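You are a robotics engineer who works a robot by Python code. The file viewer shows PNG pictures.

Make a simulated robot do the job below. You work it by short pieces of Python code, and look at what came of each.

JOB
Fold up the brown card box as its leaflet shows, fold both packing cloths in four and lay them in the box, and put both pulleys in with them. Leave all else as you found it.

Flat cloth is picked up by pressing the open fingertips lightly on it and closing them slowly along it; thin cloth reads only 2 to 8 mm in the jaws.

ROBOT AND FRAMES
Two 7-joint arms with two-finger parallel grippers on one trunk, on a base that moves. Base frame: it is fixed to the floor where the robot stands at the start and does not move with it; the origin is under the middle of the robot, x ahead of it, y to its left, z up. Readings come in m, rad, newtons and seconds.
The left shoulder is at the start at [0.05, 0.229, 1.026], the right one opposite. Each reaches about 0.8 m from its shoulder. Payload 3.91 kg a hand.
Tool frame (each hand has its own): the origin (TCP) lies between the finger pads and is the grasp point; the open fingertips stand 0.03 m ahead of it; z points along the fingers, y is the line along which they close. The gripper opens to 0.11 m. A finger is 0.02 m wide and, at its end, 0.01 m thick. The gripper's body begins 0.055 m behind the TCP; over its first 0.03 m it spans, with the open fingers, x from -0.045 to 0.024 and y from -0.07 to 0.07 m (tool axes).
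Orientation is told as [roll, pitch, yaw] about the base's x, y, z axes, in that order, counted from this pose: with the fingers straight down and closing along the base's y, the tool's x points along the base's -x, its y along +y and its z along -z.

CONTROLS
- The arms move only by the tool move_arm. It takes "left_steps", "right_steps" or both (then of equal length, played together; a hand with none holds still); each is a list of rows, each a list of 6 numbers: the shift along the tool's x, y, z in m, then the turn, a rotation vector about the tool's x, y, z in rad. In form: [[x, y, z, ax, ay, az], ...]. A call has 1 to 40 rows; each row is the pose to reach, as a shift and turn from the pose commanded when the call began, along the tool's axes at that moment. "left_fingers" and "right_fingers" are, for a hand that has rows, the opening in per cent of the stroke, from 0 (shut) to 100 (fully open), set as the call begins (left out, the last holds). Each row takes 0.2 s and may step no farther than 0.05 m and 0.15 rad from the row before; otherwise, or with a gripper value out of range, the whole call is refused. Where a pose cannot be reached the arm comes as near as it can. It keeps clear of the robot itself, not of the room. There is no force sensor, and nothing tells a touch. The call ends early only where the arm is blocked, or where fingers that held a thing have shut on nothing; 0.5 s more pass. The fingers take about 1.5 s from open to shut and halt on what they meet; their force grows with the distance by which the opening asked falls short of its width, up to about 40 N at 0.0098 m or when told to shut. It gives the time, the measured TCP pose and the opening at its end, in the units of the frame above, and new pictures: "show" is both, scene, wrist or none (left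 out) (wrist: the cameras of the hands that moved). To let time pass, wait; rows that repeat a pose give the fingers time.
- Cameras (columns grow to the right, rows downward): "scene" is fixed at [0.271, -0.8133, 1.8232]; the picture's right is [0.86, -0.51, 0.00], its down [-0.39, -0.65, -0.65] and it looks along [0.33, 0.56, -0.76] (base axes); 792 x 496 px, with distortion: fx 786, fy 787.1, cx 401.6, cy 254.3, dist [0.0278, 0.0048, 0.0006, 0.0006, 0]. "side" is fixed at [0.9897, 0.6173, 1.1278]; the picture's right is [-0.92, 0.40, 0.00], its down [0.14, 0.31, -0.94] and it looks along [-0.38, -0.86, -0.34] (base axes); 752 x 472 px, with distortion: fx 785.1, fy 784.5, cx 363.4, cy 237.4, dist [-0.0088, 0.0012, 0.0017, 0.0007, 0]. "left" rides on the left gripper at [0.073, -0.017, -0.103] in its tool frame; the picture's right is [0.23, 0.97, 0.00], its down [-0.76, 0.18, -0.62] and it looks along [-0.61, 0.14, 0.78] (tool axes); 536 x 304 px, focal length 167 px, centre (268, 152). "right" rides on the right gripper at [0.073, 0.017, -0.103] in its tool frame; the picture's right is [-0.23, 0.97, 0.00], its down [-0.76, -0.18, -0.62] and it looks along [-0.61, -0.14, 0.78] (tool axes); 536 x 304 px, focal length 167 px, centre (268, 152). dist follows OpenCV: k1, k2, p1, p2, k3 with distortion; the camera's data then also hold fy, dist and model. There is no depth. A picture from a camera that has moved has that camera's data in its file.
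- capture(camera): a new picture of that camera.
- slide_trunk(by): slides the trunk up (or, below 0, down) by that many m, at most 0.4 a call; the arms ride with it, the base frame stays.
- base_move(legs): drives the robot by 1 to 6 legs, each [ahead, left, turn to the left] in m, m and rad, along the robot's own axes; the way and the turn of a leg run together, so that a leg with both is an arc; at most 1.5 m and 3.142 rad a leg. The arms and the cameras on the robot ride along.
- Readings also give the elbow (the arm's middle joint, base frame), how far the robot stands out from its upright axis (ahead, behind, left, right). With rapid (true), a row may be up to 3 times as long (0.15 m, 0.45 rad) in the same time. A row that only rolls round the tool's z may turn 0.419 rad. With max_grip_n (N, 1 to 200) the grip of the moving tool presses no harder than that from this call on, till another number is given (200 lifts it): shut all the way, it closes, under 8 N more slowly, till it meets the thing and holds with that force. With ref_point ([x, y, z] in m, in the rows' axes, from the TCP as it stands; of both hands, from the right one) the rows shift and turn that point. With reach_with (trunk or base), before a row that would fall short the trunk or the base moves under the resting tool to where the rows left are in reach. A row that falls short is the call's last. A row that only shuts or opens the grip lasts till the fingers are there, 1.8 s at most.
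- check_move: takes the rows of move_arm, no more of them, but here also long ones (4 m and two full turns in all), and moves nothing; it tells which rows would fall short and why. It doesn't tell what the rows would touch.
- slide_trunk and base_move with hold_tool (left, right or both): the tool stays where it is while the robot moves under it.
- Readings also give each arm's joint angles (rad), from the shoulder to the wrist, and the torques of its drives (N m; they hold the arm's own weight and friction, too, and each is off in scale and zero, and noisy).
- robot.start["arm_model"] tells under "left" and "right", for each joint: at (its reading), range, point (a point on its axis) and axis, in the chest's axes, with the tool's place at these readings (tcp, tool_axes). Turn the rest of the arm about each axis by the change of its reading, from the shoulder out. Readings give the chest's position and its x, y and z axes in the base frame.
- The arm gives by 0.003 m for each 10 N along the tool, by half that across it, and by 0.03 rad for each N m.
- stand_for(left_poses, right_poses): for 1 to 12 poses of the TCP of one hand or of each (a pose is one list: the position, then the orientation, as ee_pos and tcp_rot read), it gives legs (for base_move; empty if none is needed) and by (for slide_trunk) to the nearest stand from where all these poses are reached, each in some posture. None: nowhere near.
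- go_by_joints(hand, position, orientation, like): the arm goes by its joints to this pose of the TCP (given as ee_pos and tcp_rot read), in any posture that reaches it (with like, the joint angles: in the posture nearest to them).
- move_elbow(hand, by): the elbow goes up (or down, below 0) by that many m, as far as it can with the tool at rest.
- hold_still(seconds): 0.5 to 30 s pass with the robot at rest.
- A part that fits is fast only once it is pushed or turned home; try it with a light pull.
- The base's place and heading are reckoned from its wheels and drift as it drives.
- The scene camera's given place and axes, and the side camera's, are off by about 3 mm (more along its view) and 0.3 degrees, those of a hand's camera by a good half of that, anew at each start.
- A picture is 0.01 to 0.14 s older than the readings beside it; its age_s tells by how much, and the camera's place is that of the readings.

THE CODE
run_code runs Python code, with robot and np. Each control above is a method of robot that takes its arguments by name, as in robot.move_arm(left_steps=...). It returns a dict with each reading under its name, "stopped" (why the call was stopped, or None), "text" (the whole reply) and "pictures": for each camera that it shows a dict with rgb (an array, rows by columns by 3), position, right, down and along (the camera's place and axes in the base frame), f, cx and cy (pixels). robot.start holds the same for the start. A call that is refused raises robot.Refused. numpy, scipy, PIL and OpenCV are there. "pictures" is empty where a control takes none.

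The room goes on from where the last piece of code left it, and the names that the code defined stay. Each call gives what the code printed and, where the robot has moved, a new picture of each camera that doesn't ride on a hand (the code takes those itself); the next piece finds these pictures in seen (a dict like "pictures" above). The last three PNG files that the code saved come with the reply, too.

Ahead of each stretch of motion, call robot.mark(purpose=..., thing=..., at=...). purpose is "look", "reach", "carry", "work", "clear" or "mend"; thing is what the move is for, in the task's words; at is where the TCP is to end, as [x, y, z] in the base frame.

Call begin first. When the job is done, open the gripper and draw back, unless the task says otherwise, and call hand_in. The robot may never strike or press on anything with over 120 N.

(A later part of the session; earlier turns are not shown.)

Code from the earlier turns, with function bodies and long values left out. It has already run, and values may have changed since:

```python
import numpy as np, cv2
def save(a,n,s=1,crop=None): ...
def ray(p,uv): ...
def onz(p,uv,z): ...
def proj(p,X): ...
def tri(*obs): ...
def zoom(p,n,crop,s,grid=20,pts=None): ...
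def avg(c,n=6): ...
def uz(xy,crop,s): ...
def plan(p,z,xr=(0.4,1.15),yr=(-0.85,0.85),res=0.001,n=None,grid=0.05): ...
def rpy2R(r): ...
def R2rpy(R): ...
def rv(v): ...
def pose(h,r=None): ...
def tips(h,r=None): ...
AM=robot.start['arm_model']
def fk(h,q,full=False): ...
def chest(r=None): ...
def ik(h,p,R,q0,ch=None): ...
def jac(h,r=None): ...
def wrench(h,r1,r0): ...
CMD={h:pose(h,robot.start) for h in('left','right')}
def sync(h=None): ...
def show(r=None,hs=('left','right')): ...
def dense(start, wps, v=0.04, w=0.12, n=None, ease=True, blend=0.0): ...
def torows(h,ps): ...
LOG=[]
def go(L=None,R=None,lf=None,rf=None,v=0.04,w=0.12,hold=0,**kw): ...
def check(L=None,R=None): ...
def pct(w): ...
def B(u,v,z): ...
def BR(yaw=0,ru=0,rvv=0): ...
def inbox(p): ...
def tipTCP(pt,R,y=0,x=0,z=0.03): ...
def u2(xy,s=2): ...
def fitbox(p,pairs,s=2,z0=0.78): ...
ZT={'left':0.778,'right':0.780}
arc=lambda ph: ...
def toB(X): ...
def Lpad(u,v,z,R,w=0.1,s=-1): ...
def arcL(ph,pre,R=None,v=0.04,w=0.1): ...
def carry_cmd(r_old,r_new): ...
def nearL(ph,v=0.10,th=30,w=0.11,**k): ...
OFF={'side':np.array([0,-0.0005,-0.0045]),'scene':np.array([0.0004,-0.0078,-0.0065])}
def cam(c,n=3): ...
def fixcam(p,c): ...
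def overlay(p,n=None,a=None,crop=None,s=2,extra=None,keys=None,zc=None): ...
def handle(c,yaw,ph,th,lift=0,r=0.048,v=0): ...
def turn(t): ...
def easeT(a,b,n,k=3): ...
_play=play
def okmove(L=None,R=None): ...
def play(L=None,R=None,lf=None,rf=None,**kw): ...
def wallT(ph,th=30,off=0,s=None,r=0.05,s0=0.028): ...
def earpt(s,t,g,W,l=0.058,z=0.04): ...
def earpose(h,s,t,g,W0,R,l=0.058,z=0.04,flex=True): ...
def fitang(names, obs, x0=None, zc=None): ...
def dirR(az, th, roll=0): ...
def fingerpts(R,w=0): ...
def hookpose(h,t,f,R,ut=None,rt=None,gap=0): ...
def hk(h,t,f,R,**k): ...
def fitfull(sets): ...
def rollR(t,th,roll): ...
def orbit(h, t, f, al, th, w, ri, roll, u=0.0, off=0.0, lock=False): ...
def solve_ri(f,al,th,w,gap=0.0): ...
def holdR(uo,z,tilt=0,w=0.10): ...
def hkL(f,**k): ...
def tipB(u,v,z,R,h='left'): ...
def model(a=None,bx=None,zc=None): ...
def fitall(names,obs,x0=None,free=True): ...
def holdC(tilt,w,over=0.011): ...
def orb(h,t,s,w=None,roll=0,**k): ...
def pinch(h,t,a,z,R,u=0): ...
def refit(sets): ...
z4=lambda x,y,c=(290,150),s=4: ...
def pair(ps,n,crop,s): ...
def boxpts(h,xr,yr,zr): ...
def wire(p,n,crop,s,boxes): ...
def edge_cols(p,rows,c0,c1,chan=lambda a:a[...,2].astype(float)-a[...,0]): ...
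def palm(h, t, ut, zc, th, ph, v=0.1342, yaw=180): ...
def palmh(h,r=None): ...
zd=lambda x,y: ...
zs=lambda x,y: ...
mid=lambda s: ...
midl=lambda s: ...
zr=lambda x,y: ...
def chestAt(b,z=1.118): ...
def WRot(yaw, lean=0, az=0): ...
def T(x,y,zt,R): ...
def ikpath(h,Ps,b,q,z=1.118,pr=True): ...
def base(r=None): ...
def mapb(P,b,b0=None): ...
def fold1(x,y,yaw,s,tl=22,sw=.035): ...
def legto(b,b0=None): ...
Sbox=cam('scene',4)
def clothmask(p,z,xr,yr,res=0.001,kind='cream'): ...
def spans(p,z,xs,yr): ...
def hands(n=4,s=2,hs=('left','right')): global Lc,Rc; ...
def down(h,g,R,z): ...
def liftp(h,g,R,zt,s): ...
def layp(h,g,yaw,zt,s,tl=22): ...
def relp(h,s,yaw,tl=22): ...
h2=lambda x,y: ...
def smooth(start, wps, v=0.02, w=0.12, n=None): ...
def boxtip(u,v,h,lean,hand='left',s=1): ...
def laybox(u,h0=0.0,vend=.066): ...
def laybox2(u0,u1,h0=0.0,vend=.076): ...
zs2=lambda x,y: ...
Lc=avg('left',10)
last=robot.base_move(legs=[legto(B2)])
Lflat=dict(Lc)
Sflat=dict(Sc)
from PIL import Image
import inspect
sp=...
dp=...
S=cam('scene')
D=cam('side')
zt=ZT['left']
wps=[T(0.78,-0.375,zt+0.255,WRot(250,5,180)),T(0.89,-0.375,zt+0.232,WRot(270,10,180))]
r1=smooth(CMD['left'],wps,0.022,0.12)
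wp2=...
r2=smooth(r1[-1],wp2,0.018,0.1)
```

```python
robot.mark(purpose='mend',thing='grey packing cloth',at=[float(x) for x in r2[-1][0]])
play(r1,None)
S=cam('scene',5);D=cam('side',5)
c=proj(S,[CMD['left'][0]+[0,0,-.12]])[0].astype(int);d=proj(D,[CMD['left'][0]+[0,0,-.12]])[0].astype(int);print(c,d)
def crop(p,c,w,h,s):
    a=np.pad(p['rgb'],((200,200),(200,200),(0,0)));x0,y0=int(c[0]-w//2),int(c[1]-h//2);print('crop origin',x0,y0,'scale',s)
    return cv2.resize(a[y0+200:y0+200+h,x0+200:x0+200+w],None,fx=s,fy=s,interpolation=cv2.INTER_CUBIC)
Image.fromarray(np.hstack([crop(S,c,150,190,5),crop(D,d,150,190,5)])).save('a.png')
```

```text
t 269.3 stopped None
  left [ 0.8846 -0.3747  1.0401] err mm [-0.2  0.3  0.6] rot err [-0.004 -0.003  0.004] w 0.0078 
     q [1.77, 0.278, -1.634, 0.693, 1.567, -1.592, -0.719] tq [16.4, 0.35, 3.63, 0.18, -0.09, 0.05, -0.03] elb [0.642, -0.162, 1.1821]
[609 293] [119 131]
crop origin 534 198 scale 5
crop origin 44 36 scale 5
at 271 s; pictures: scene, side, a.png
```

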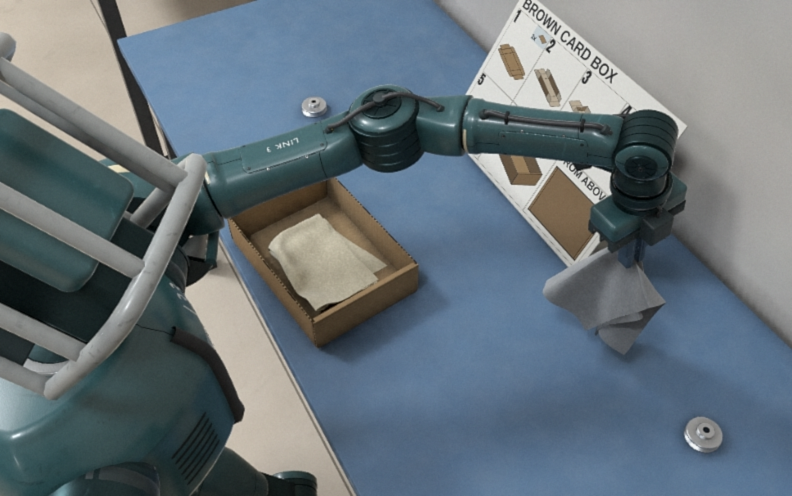

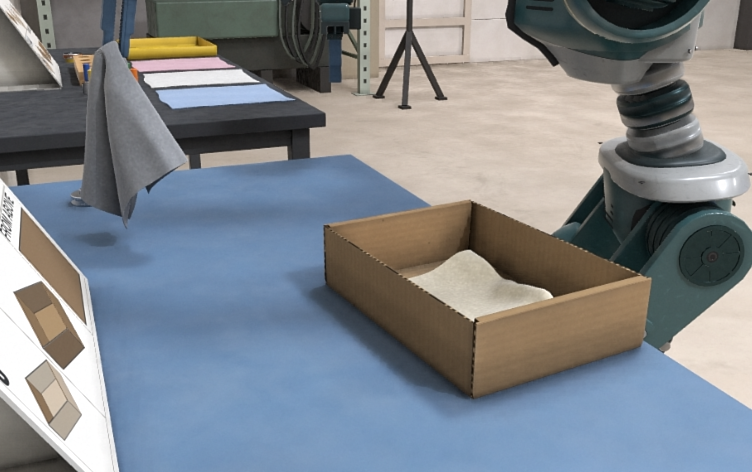

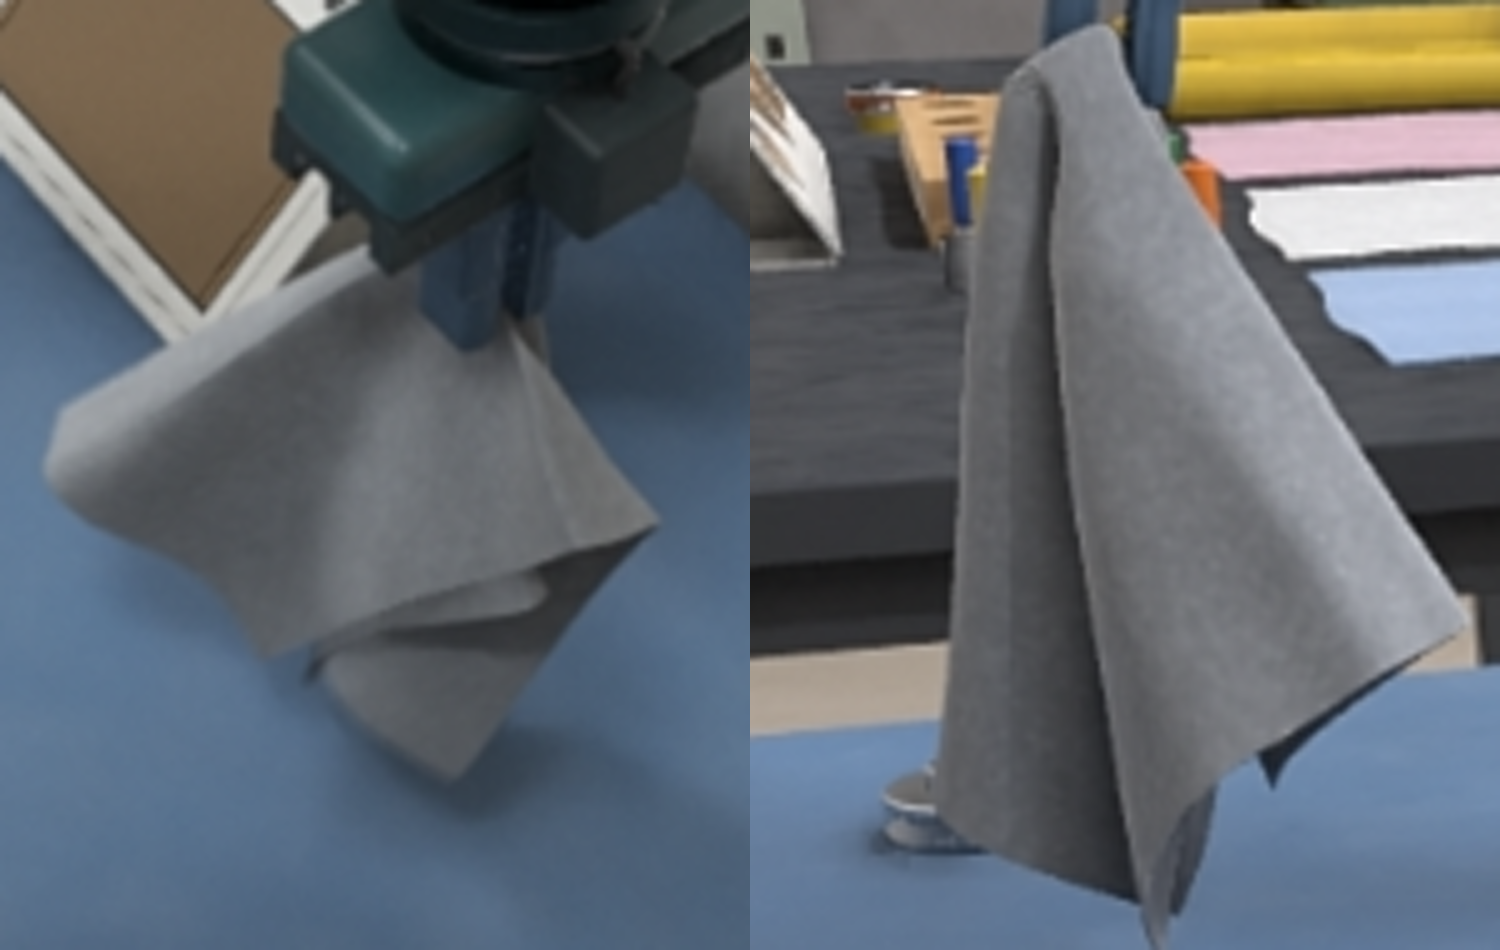

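```python
S=cam('scene',3);D=cam('side',3);hands()
Image.fromarray(np.hstack([crop(S,c,150,190,5),crop(D,d,150,190,5)])).save('a.png')
```

```text
crop origin 534 198 scale 5
crop origin 44 36 scale 5
at 271 s; pictures: l.png, r.png, a.png
```

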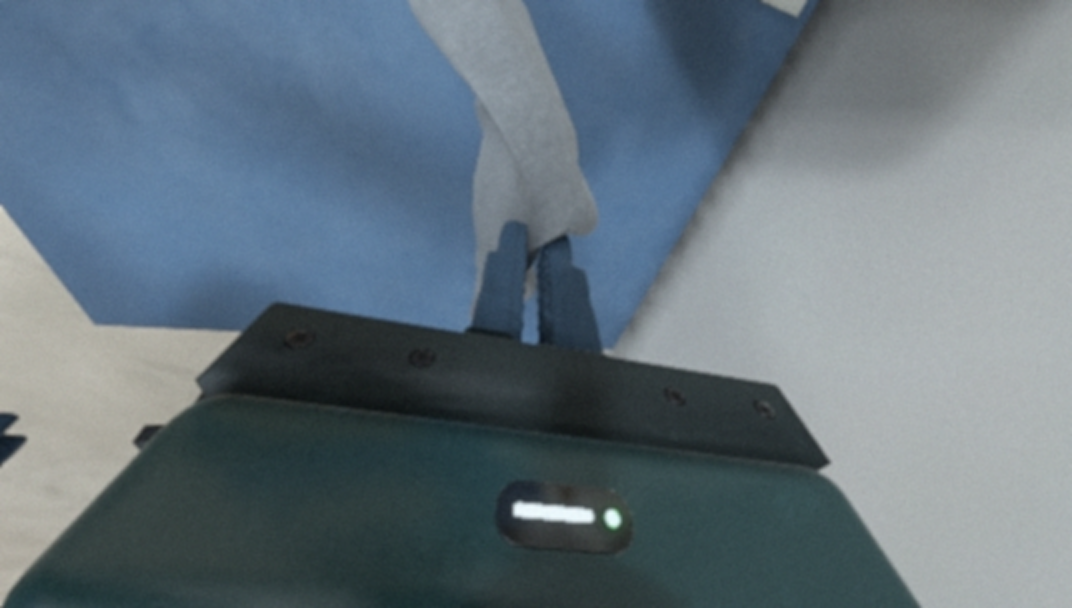

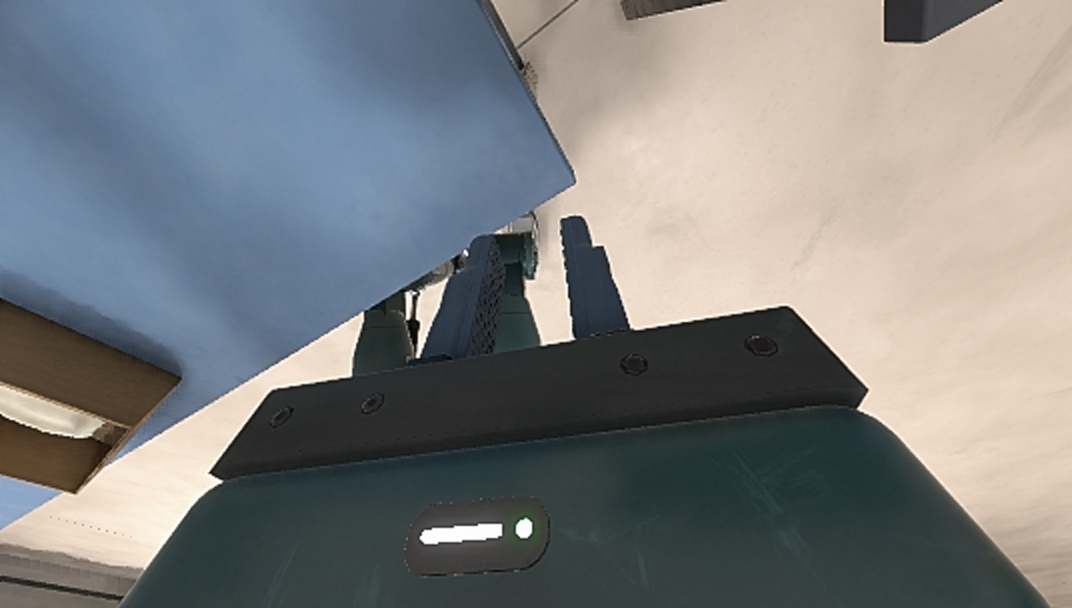

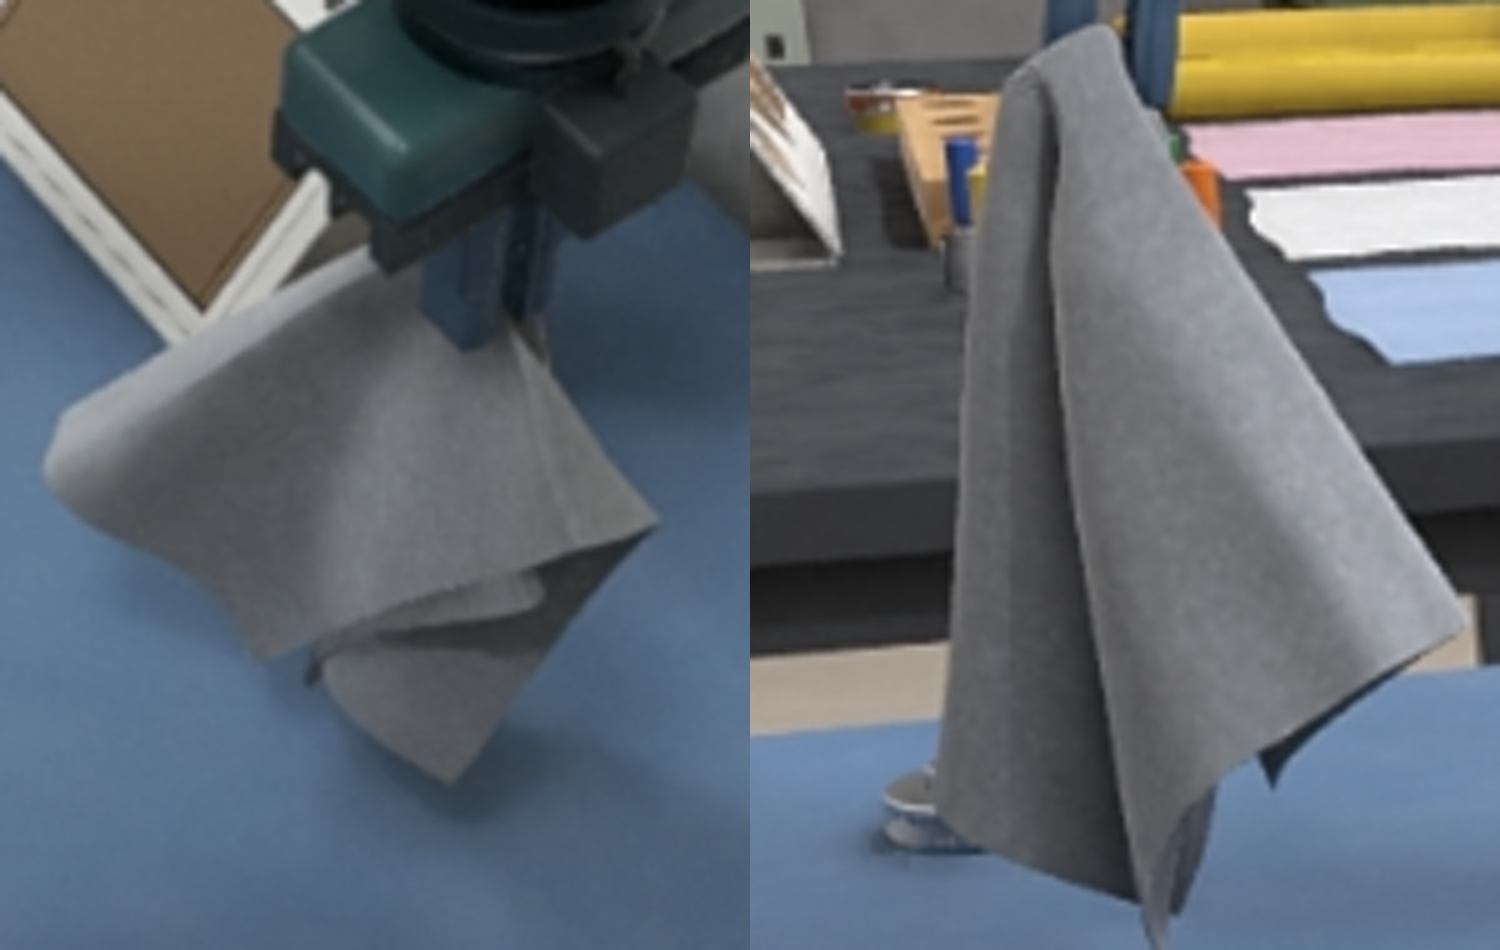

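```python
play(r2,None)
S=cam('scene',5);D=cam('side',5);hands(hs=('left',))
plan(S,0.785,(0.5,0.98),(-0.6,-0.15),0.0005,'a.png')
```

```text
t 275.8 stopped None
  left [ 0.6476 -0.3755  0.8235] err mm [ 0.3 -0.5  0.3] rot err [0.004 0.002 0.004] w 0.0074 
     q [1.508, 0.461, -1.923, 1.93, 0.97, -1.424, 0.482] tq [10.84, -0.25, 5.48, 1.52, -0.3, -0.29, -0.03] elb [0.654, -0.107, 1.0979]
at 276 s; pictures: scene, side, l.png, a.png
```

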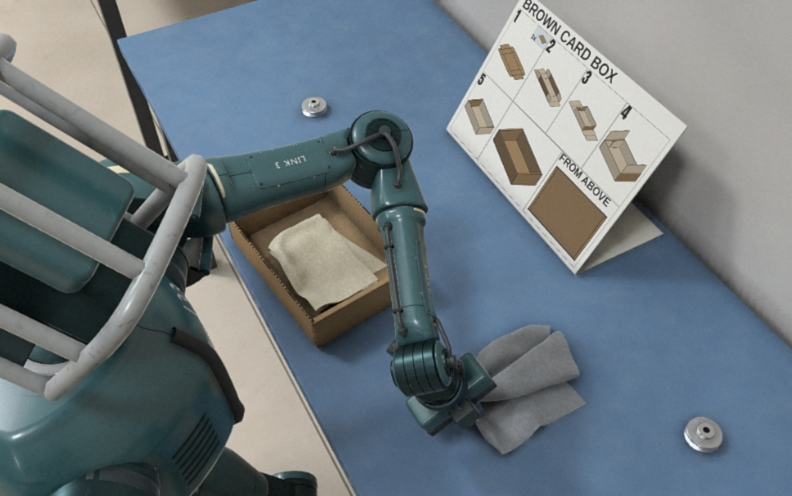

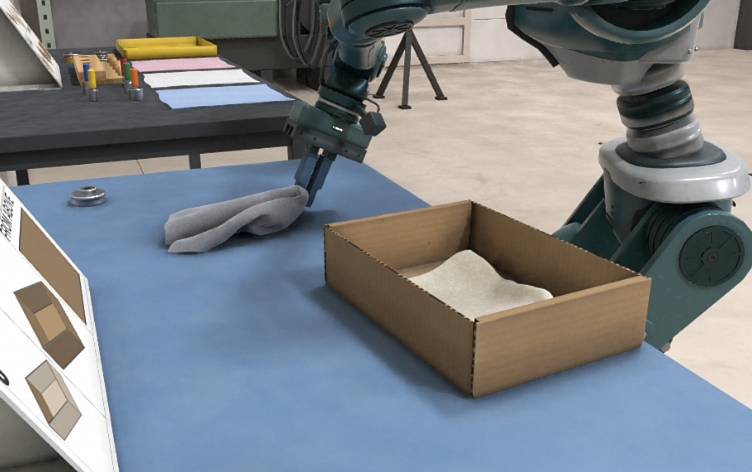

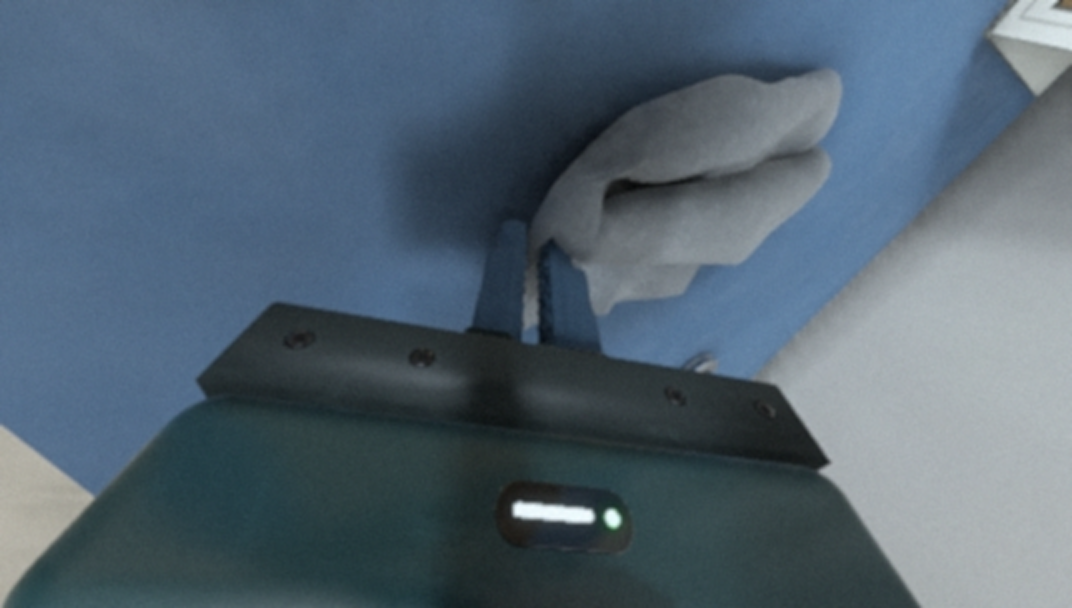

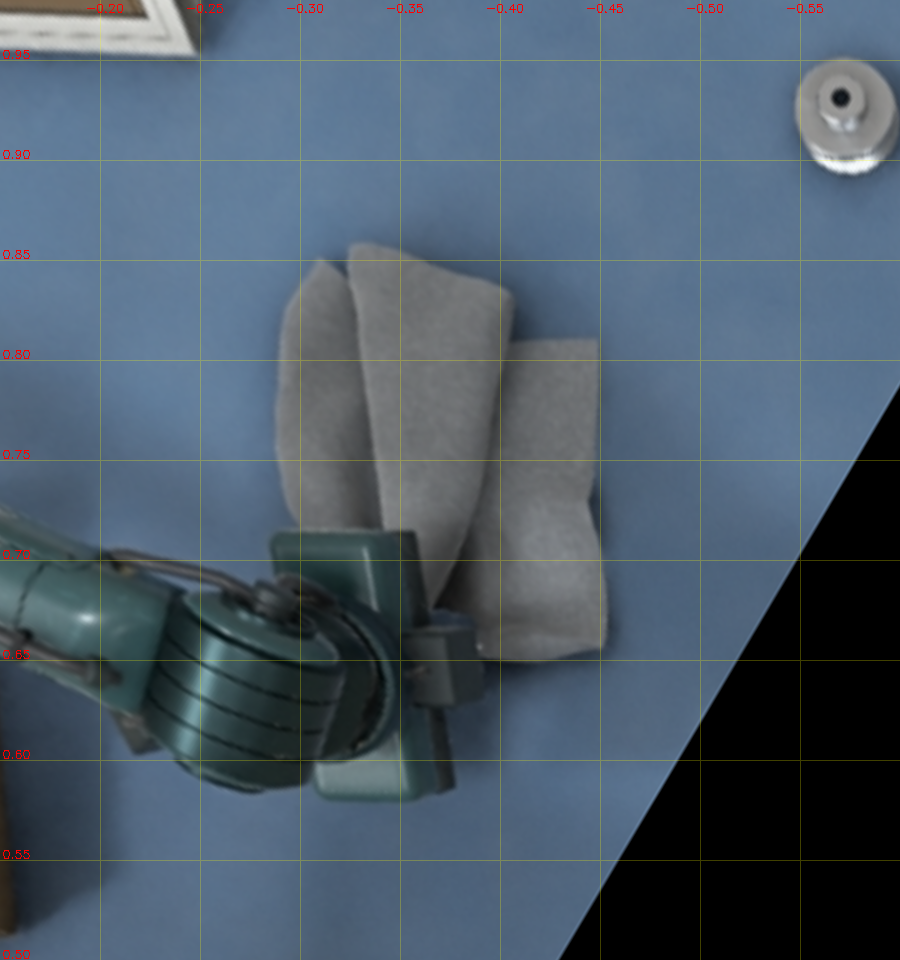

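```python
p,R=CMD['left']
robot.mark(purpose='mend',thing='grey packing cloth',at=[0.782,-0.425,0.88])
Lw=[(p,R)]*2+smooth((p,R),[(p+[-.008,0,.006],R),(p+[-.018,0.002,.03],R),(np.array([0.635,-0.33,0.92]),WRot(270,14,180)),(np.array([0.65,-0.20,0.99]),WRot(270,8,120))],0.02,0.1,n=16)
Rw=[CMD['right']]*2+smooth(CMD['right'],[(np.array([0.68,-0.56,0.93]),WRot(115)),(np.array([0.782,-0.428,0.88]),WRot(90))],0.03,0.12,n=16)
print(len(Lw),len(Rw),okmove(Lw,Rw))
play(Lw,Rw,pct(0.03),pct(0.05))
S=cam('scene',5);D=cam('side',5);hands()
plan(S,0.785,(0.5,0.98),(-0.6,-0.15),0.0005,'a.png')
```

```text
18 18 (False, 'right hand would fall short: row 16, 17, 18 (row 16: joint 2 at its end (1 is at the shoulder); short by 0.019 m and 0.035 rad; no clear posture reaches the last pose from here; it does with the base 0.1 m ahead and 0.0 to the left; it does with the tool turned by [0.0, -0.524, 0.0] rad about the base axes; with reach_with the robot looks for a place from which the rows are in reach)')
Traceback (most recent call last):
  File "code130", line 7, in <module>
    play(Lw,Rw,pct(0.03),pct(0.05))
    ~~~~^^^^^^^^^^^^^^^^^^^^^^^^^^^
  File "code34", line 14, in play
    if not ok: raise RuntimeError(t)
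               ^^^^^^^^^^^^^^^^^^^^^
RuntimeError: right hand would fall short: row 16, 17, 18 (row 16: joint 2 at its end (1 is at the shoulder); short by 0.019 m and 0.035 rad; no clear posture reaches the last pose from here; it does with the base 0.1 m ahead and 0.0 to the left; it does with the tool turned by [0.0, -0.524, 0.0] rad about the base axes; with reach_with the robot looks for a place from which the rows are in reach)
at 276 s; pictures: scene, side
```

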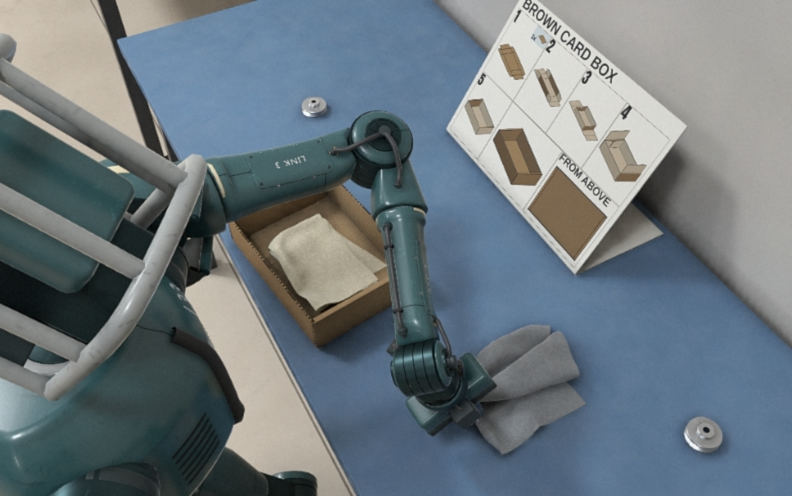

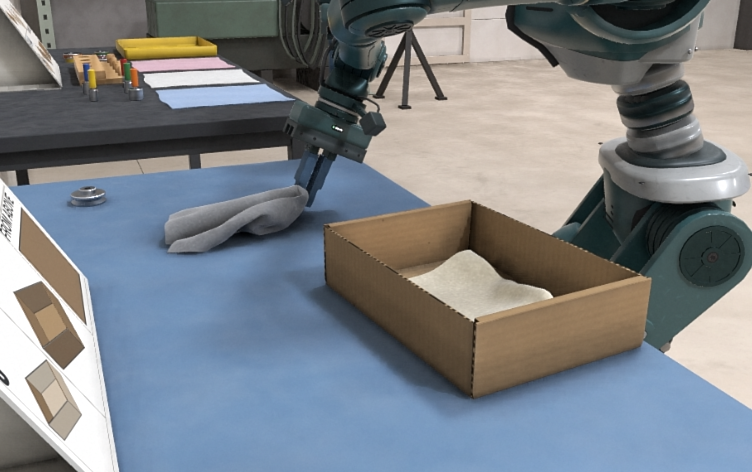

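```python
a=plan(Sbox,0.782,(0.42,0.98),(-0.68,-0.10),0.001)
b=plan(Sflat,0.784,(0.42,0.98),(-0.68,-0.10),0.001)
Image.fromarray(np.hstack([a,b])).save('a.png')
print(np.array(AM['left']['range']),np.array(AM['right']['range']))
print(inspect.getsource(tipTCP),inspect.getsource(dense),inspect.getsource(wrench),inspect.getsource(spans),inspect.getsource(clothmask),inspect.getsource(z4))
```

```text
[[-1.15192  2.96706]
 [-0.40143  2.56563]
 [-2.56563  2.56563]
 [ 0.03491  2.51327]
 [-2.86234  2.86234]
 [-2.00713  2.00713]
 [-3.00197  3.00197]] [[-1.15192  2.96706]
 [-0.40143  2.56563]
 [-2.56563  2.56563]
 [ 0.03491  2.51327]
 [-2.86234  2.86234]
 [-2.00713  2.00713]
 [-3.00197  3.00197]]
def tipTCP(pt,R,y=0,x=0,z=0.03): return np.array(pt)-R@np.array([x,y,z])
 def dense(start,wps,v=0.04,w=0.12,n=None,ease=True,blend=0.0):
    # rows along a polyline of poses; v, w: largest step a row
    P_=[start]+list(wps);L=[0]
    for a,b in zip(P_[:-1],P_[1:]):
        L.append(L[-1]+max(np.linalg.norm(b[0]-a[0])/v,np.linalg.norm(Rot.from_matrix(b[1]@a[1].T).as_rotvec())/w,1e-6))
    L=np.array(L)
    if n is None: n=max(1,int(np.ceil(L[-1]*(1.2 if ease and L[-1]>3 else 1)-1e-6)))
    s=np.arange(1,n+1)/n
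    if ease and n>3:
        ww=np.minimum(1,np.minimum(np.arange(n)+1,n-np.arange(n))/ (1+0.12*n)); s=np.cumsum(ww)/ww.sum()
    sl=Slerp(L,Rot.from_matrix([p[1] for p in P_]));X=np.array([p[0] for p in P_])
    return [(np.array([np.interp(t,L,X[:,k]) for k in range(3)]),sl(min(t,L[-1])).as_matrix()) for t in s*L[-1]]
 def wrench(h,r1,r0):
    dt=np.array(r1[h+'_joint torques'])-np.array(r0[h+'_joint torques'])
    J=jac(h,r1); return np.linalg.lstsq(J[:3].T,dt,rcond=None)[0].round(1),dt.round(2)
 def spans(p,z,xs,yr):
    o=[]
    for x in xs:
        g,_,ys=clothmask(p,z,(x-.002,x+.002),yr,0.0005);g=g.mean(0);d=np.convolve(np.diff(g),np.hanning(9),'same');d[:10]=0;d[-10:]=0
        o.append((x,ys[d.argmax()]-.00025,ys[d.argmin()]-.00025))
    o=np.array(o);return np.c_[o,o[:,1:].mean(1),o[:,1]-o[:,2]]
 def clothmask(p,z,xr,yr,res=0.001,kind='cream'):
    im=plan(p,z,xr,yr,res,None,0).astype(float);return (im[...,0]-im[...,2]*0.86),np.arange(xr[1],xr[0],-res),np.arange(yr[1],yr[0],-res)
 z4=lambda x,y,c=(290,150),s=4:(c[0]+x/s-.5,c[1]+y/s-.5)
at 276 s; pictures: a.png
```

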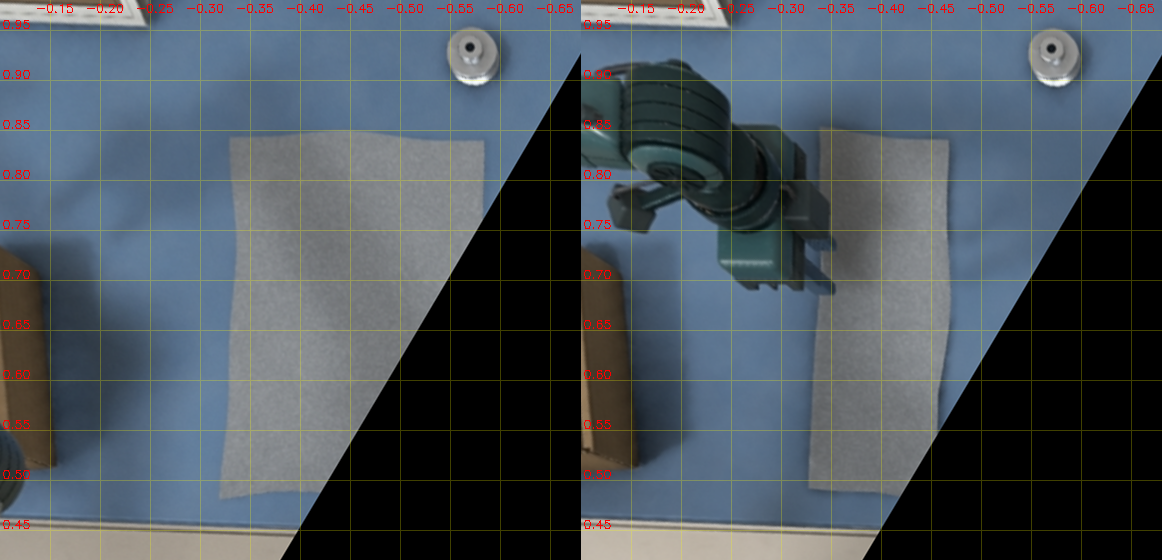

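```python
p,R=CMD['left']
robot.mark(purpose='mend',thing='grey packing cloth',at=[0.775,-0.43,0.885])
Lw=[(p,R)]*2+smooth((p,R),[(p+[-.008,0,.006],R),(p+[-.014,0.0,.035],R),(np.array([0.675,-0.39,0.905]),WRot(270,14,180)),(np.array([0.775,-0.43,0.885]),WRot(270))],0.022,0.1,n=13)
play(Lw,None,pct(0.045))
S=cam('scene',5);D=cam('side',5);hands(hs=('left',))
Image.fromarray(np.hstack([plan(S,0.782,(0.58,0.92),(-0.52,-0.22),0.0005),plan(Lc,0.782,(0.58,0.92),(-0.52,-0.22),0.0005)])).save('a.png')
```

```text
t 279.8 stopped None
  left [ 0.7757 -0.4296  0.8856] err mm [0.7 0.4 0.6] rot err [-0.002  0.003 -0.   ] w 0.0444 
     q [1.534, 0.297, -1.669, 1.051, 1.599, -1.459, -0.375] tq [14.82, 0.35, 5.21, 0.76, 0.09, -0.07, -0.04] elb [0.6479, -0.1592, 1.1091]
at 280 s; pictures: scene, side, l.png, a.png
```

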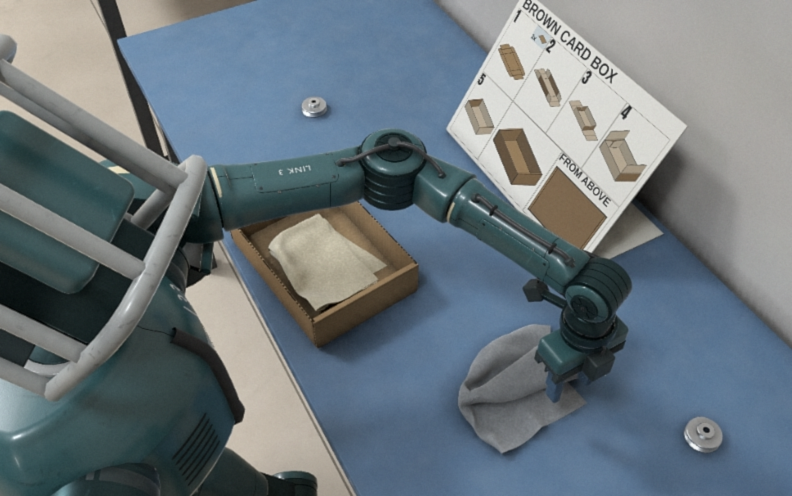

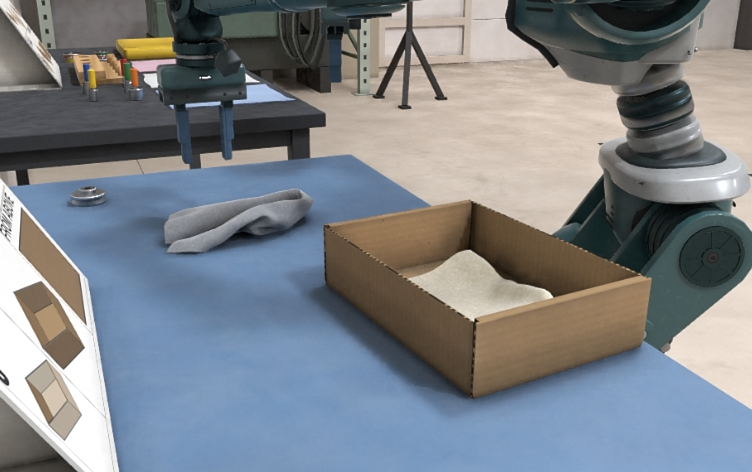

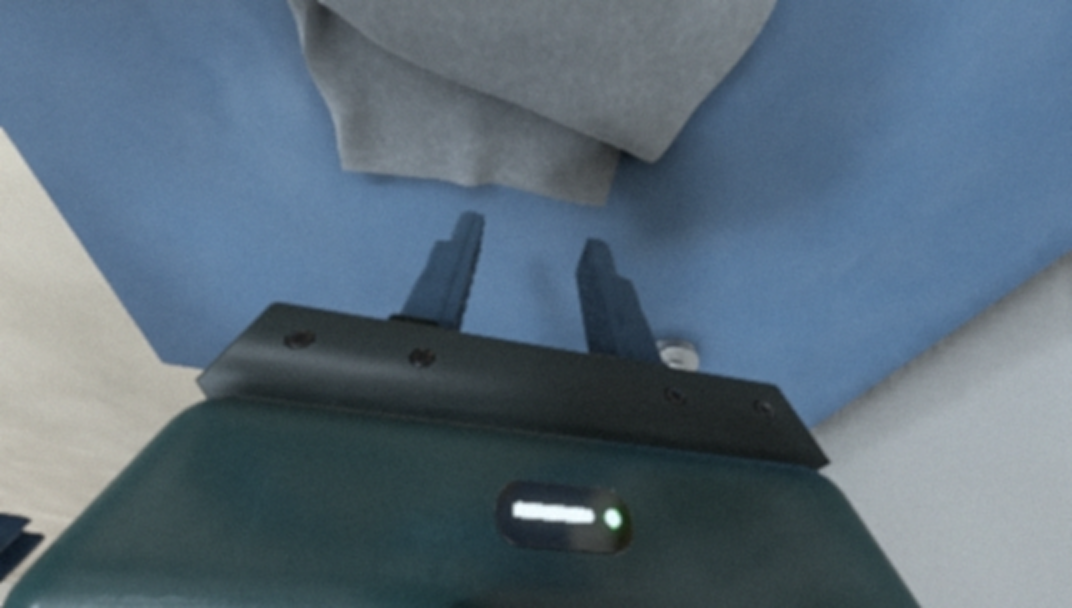

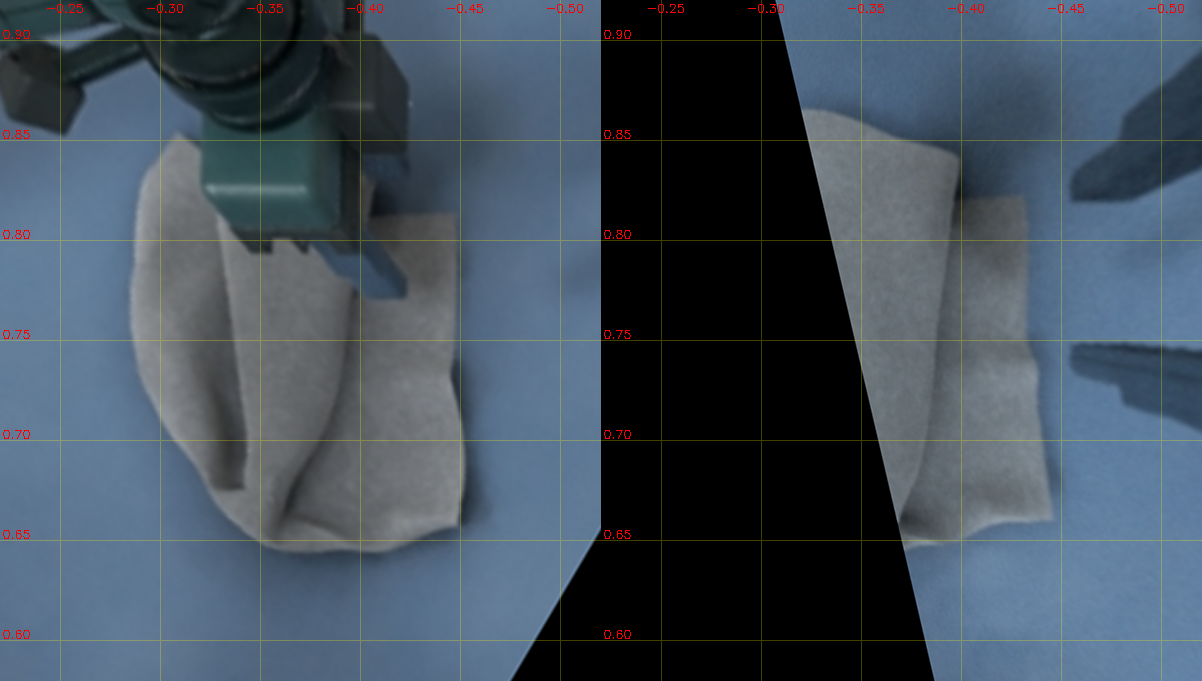

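```python
g=np.array([0.789,-0.418]);R=WRot(270);r0=last
robot.mark(purpose='mend',thing='grey packing cloth',at=[g[0],g[1],0.807])
play(down('left',g,R,0.8068),None)
print(wrench('left',last,r0))
```

```text
t 281.4 stopped None
  left [ 0.7896 -0.4178  0.809 ] err mm [0.6 0.2 2.2] rot err [-0.002  0.001 -0.002] w 0.0444 
     q [1.396, 0.272, -1.681, 0.93, 1.529, -1.344, -0.459] tq [13.22, -0.45, 4.18, 0.29, -0.01, 0.16, 0.01] elb [0.6422, -0.1642, 1.067]
(array([ 1.6, -2.2, -4.7]), array([-1.6 , -0.8 , -1.03, -0.47, -0.1 ,  0.23,  0.05]))
at 281 s; pictures: scene, side
```

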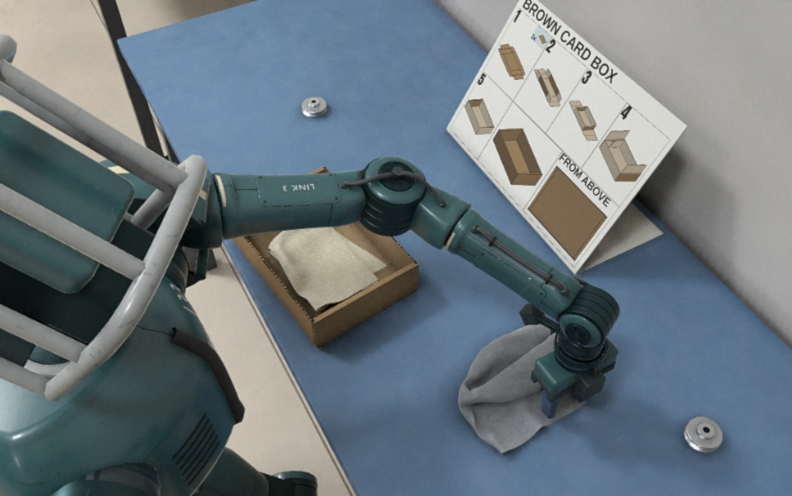

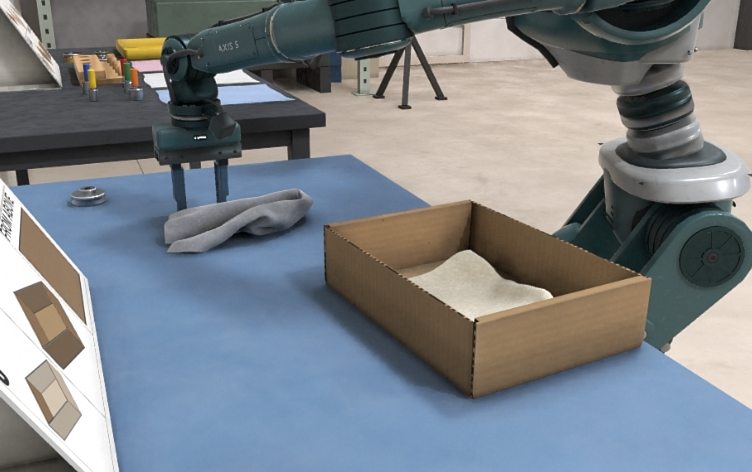

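```python
play([CMD['left']]*13,None,0,max_grip_n=7.5)
hands(hs=('left',))
for z,yw in[(1.15,360),(1.21,360),(1.27,360),(1.21,330)]:
    w=[(np.array([0.785,-0.412,0.87]),WRot(272)),(np.array([0.765,-0.39,1.0]),WRot(295)),(np.array([0.745,-0.37,z]),WRot(yw))]
    rr=smooth(CMD['left'],w,0.025,0.12);print(z,yw,len(rr),okmove(rr,None))
```

```text
t 286.8 stopped None
  left [ 0.7895 -0.4183  0.8089] err mm [ 0.5 -0.3  2.1] rot err [-0.003 -0.004 -0.003] w 0.0026 
     q [1.401, 0.271, -1.698, 0.932, 1.541, -1.332, -0.459] tq [14.07, -0.16, 4.13, 0.69, 0.11, 0.09, -0.02] elb [0.643, -0.1651, 1.0691]
1.15 360 21 (True, 'every row is in reach')
1.21 360 21 (True, 'every row is in reach')
1.27 360 23 (True, 'every row is in reach')
1.21 330 20 (True, 'every row is in reach')
at 287 s; pictures: scene, side, l.png
```

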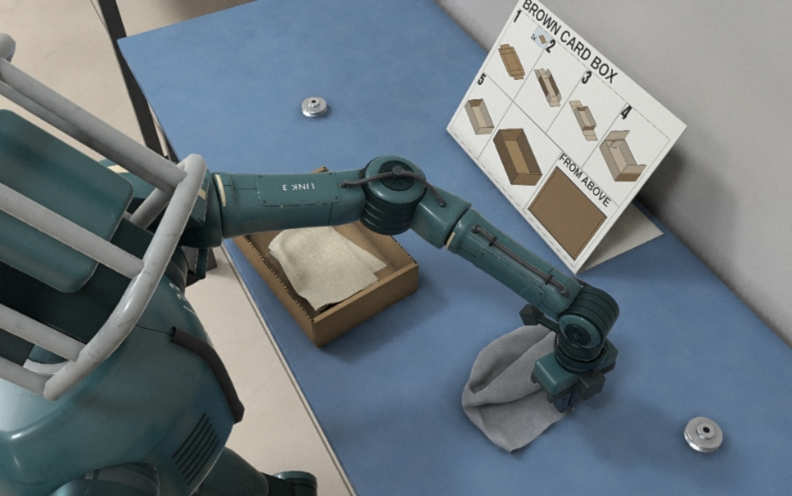

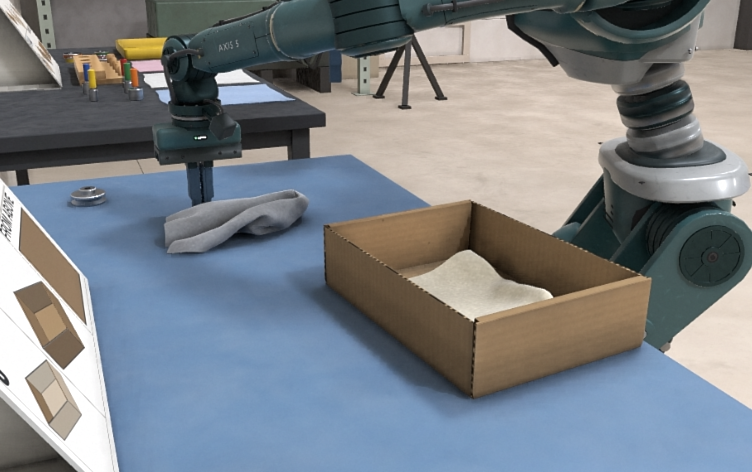

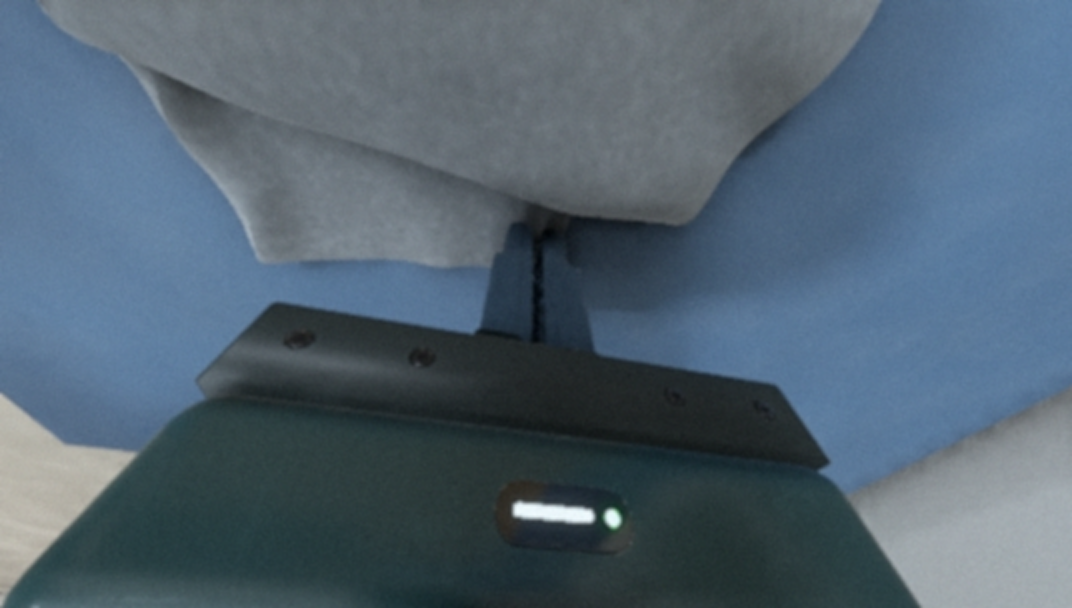

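```python
w=[(np.array([0.786,-0.414,0.87]),WRot(272)),(np.array([0.77,-0.395,1.0]),WRot(295)),(np.array([0.755,-0.37,1.23]),WRot(360))]
rr=smooth(CMD['left'],w,0.022,0.12)
robot.mark(purpose='mend',thing='grey packing cloth',at=[0.755,-0.37,1.23])
play(rr,None,0,max_grip_n=18)
S=cam('scene',4);D=cam('side',4);hands()
c=proj(S,[CMD['left'][0]+[0,0,-.22]])[0].astype(int);d=proj(D,[CMD['left'][0]+[0,0,-.3]])[0].astype(int)
Image.fromarray(np.hstack([crop(S,c,200,260,4),crop(D,d,200,260,4)])).save('a.png')
```

```text
t 291.9 stopped None
  left [ 0.7538 -0.3705  1.2302] err mm [-1.2 -0.5  0.2] rot err [-0.    -0.003 -0.002] w 0.0026 
     q [2.175, 0.267, -1.709, 0.817, 1.988, -1.981, 1.035] tq [13.44, -0.09, 3.55, -1.57, 0.03, -0.1, -0.03] elb [0.5991, -0.1459, 1.2918]
crop origin 443 158 scale 4
crop origin 122 -15 scale 4
at 296 s; pictures: scene, side, l.png, r.png, a.png
```

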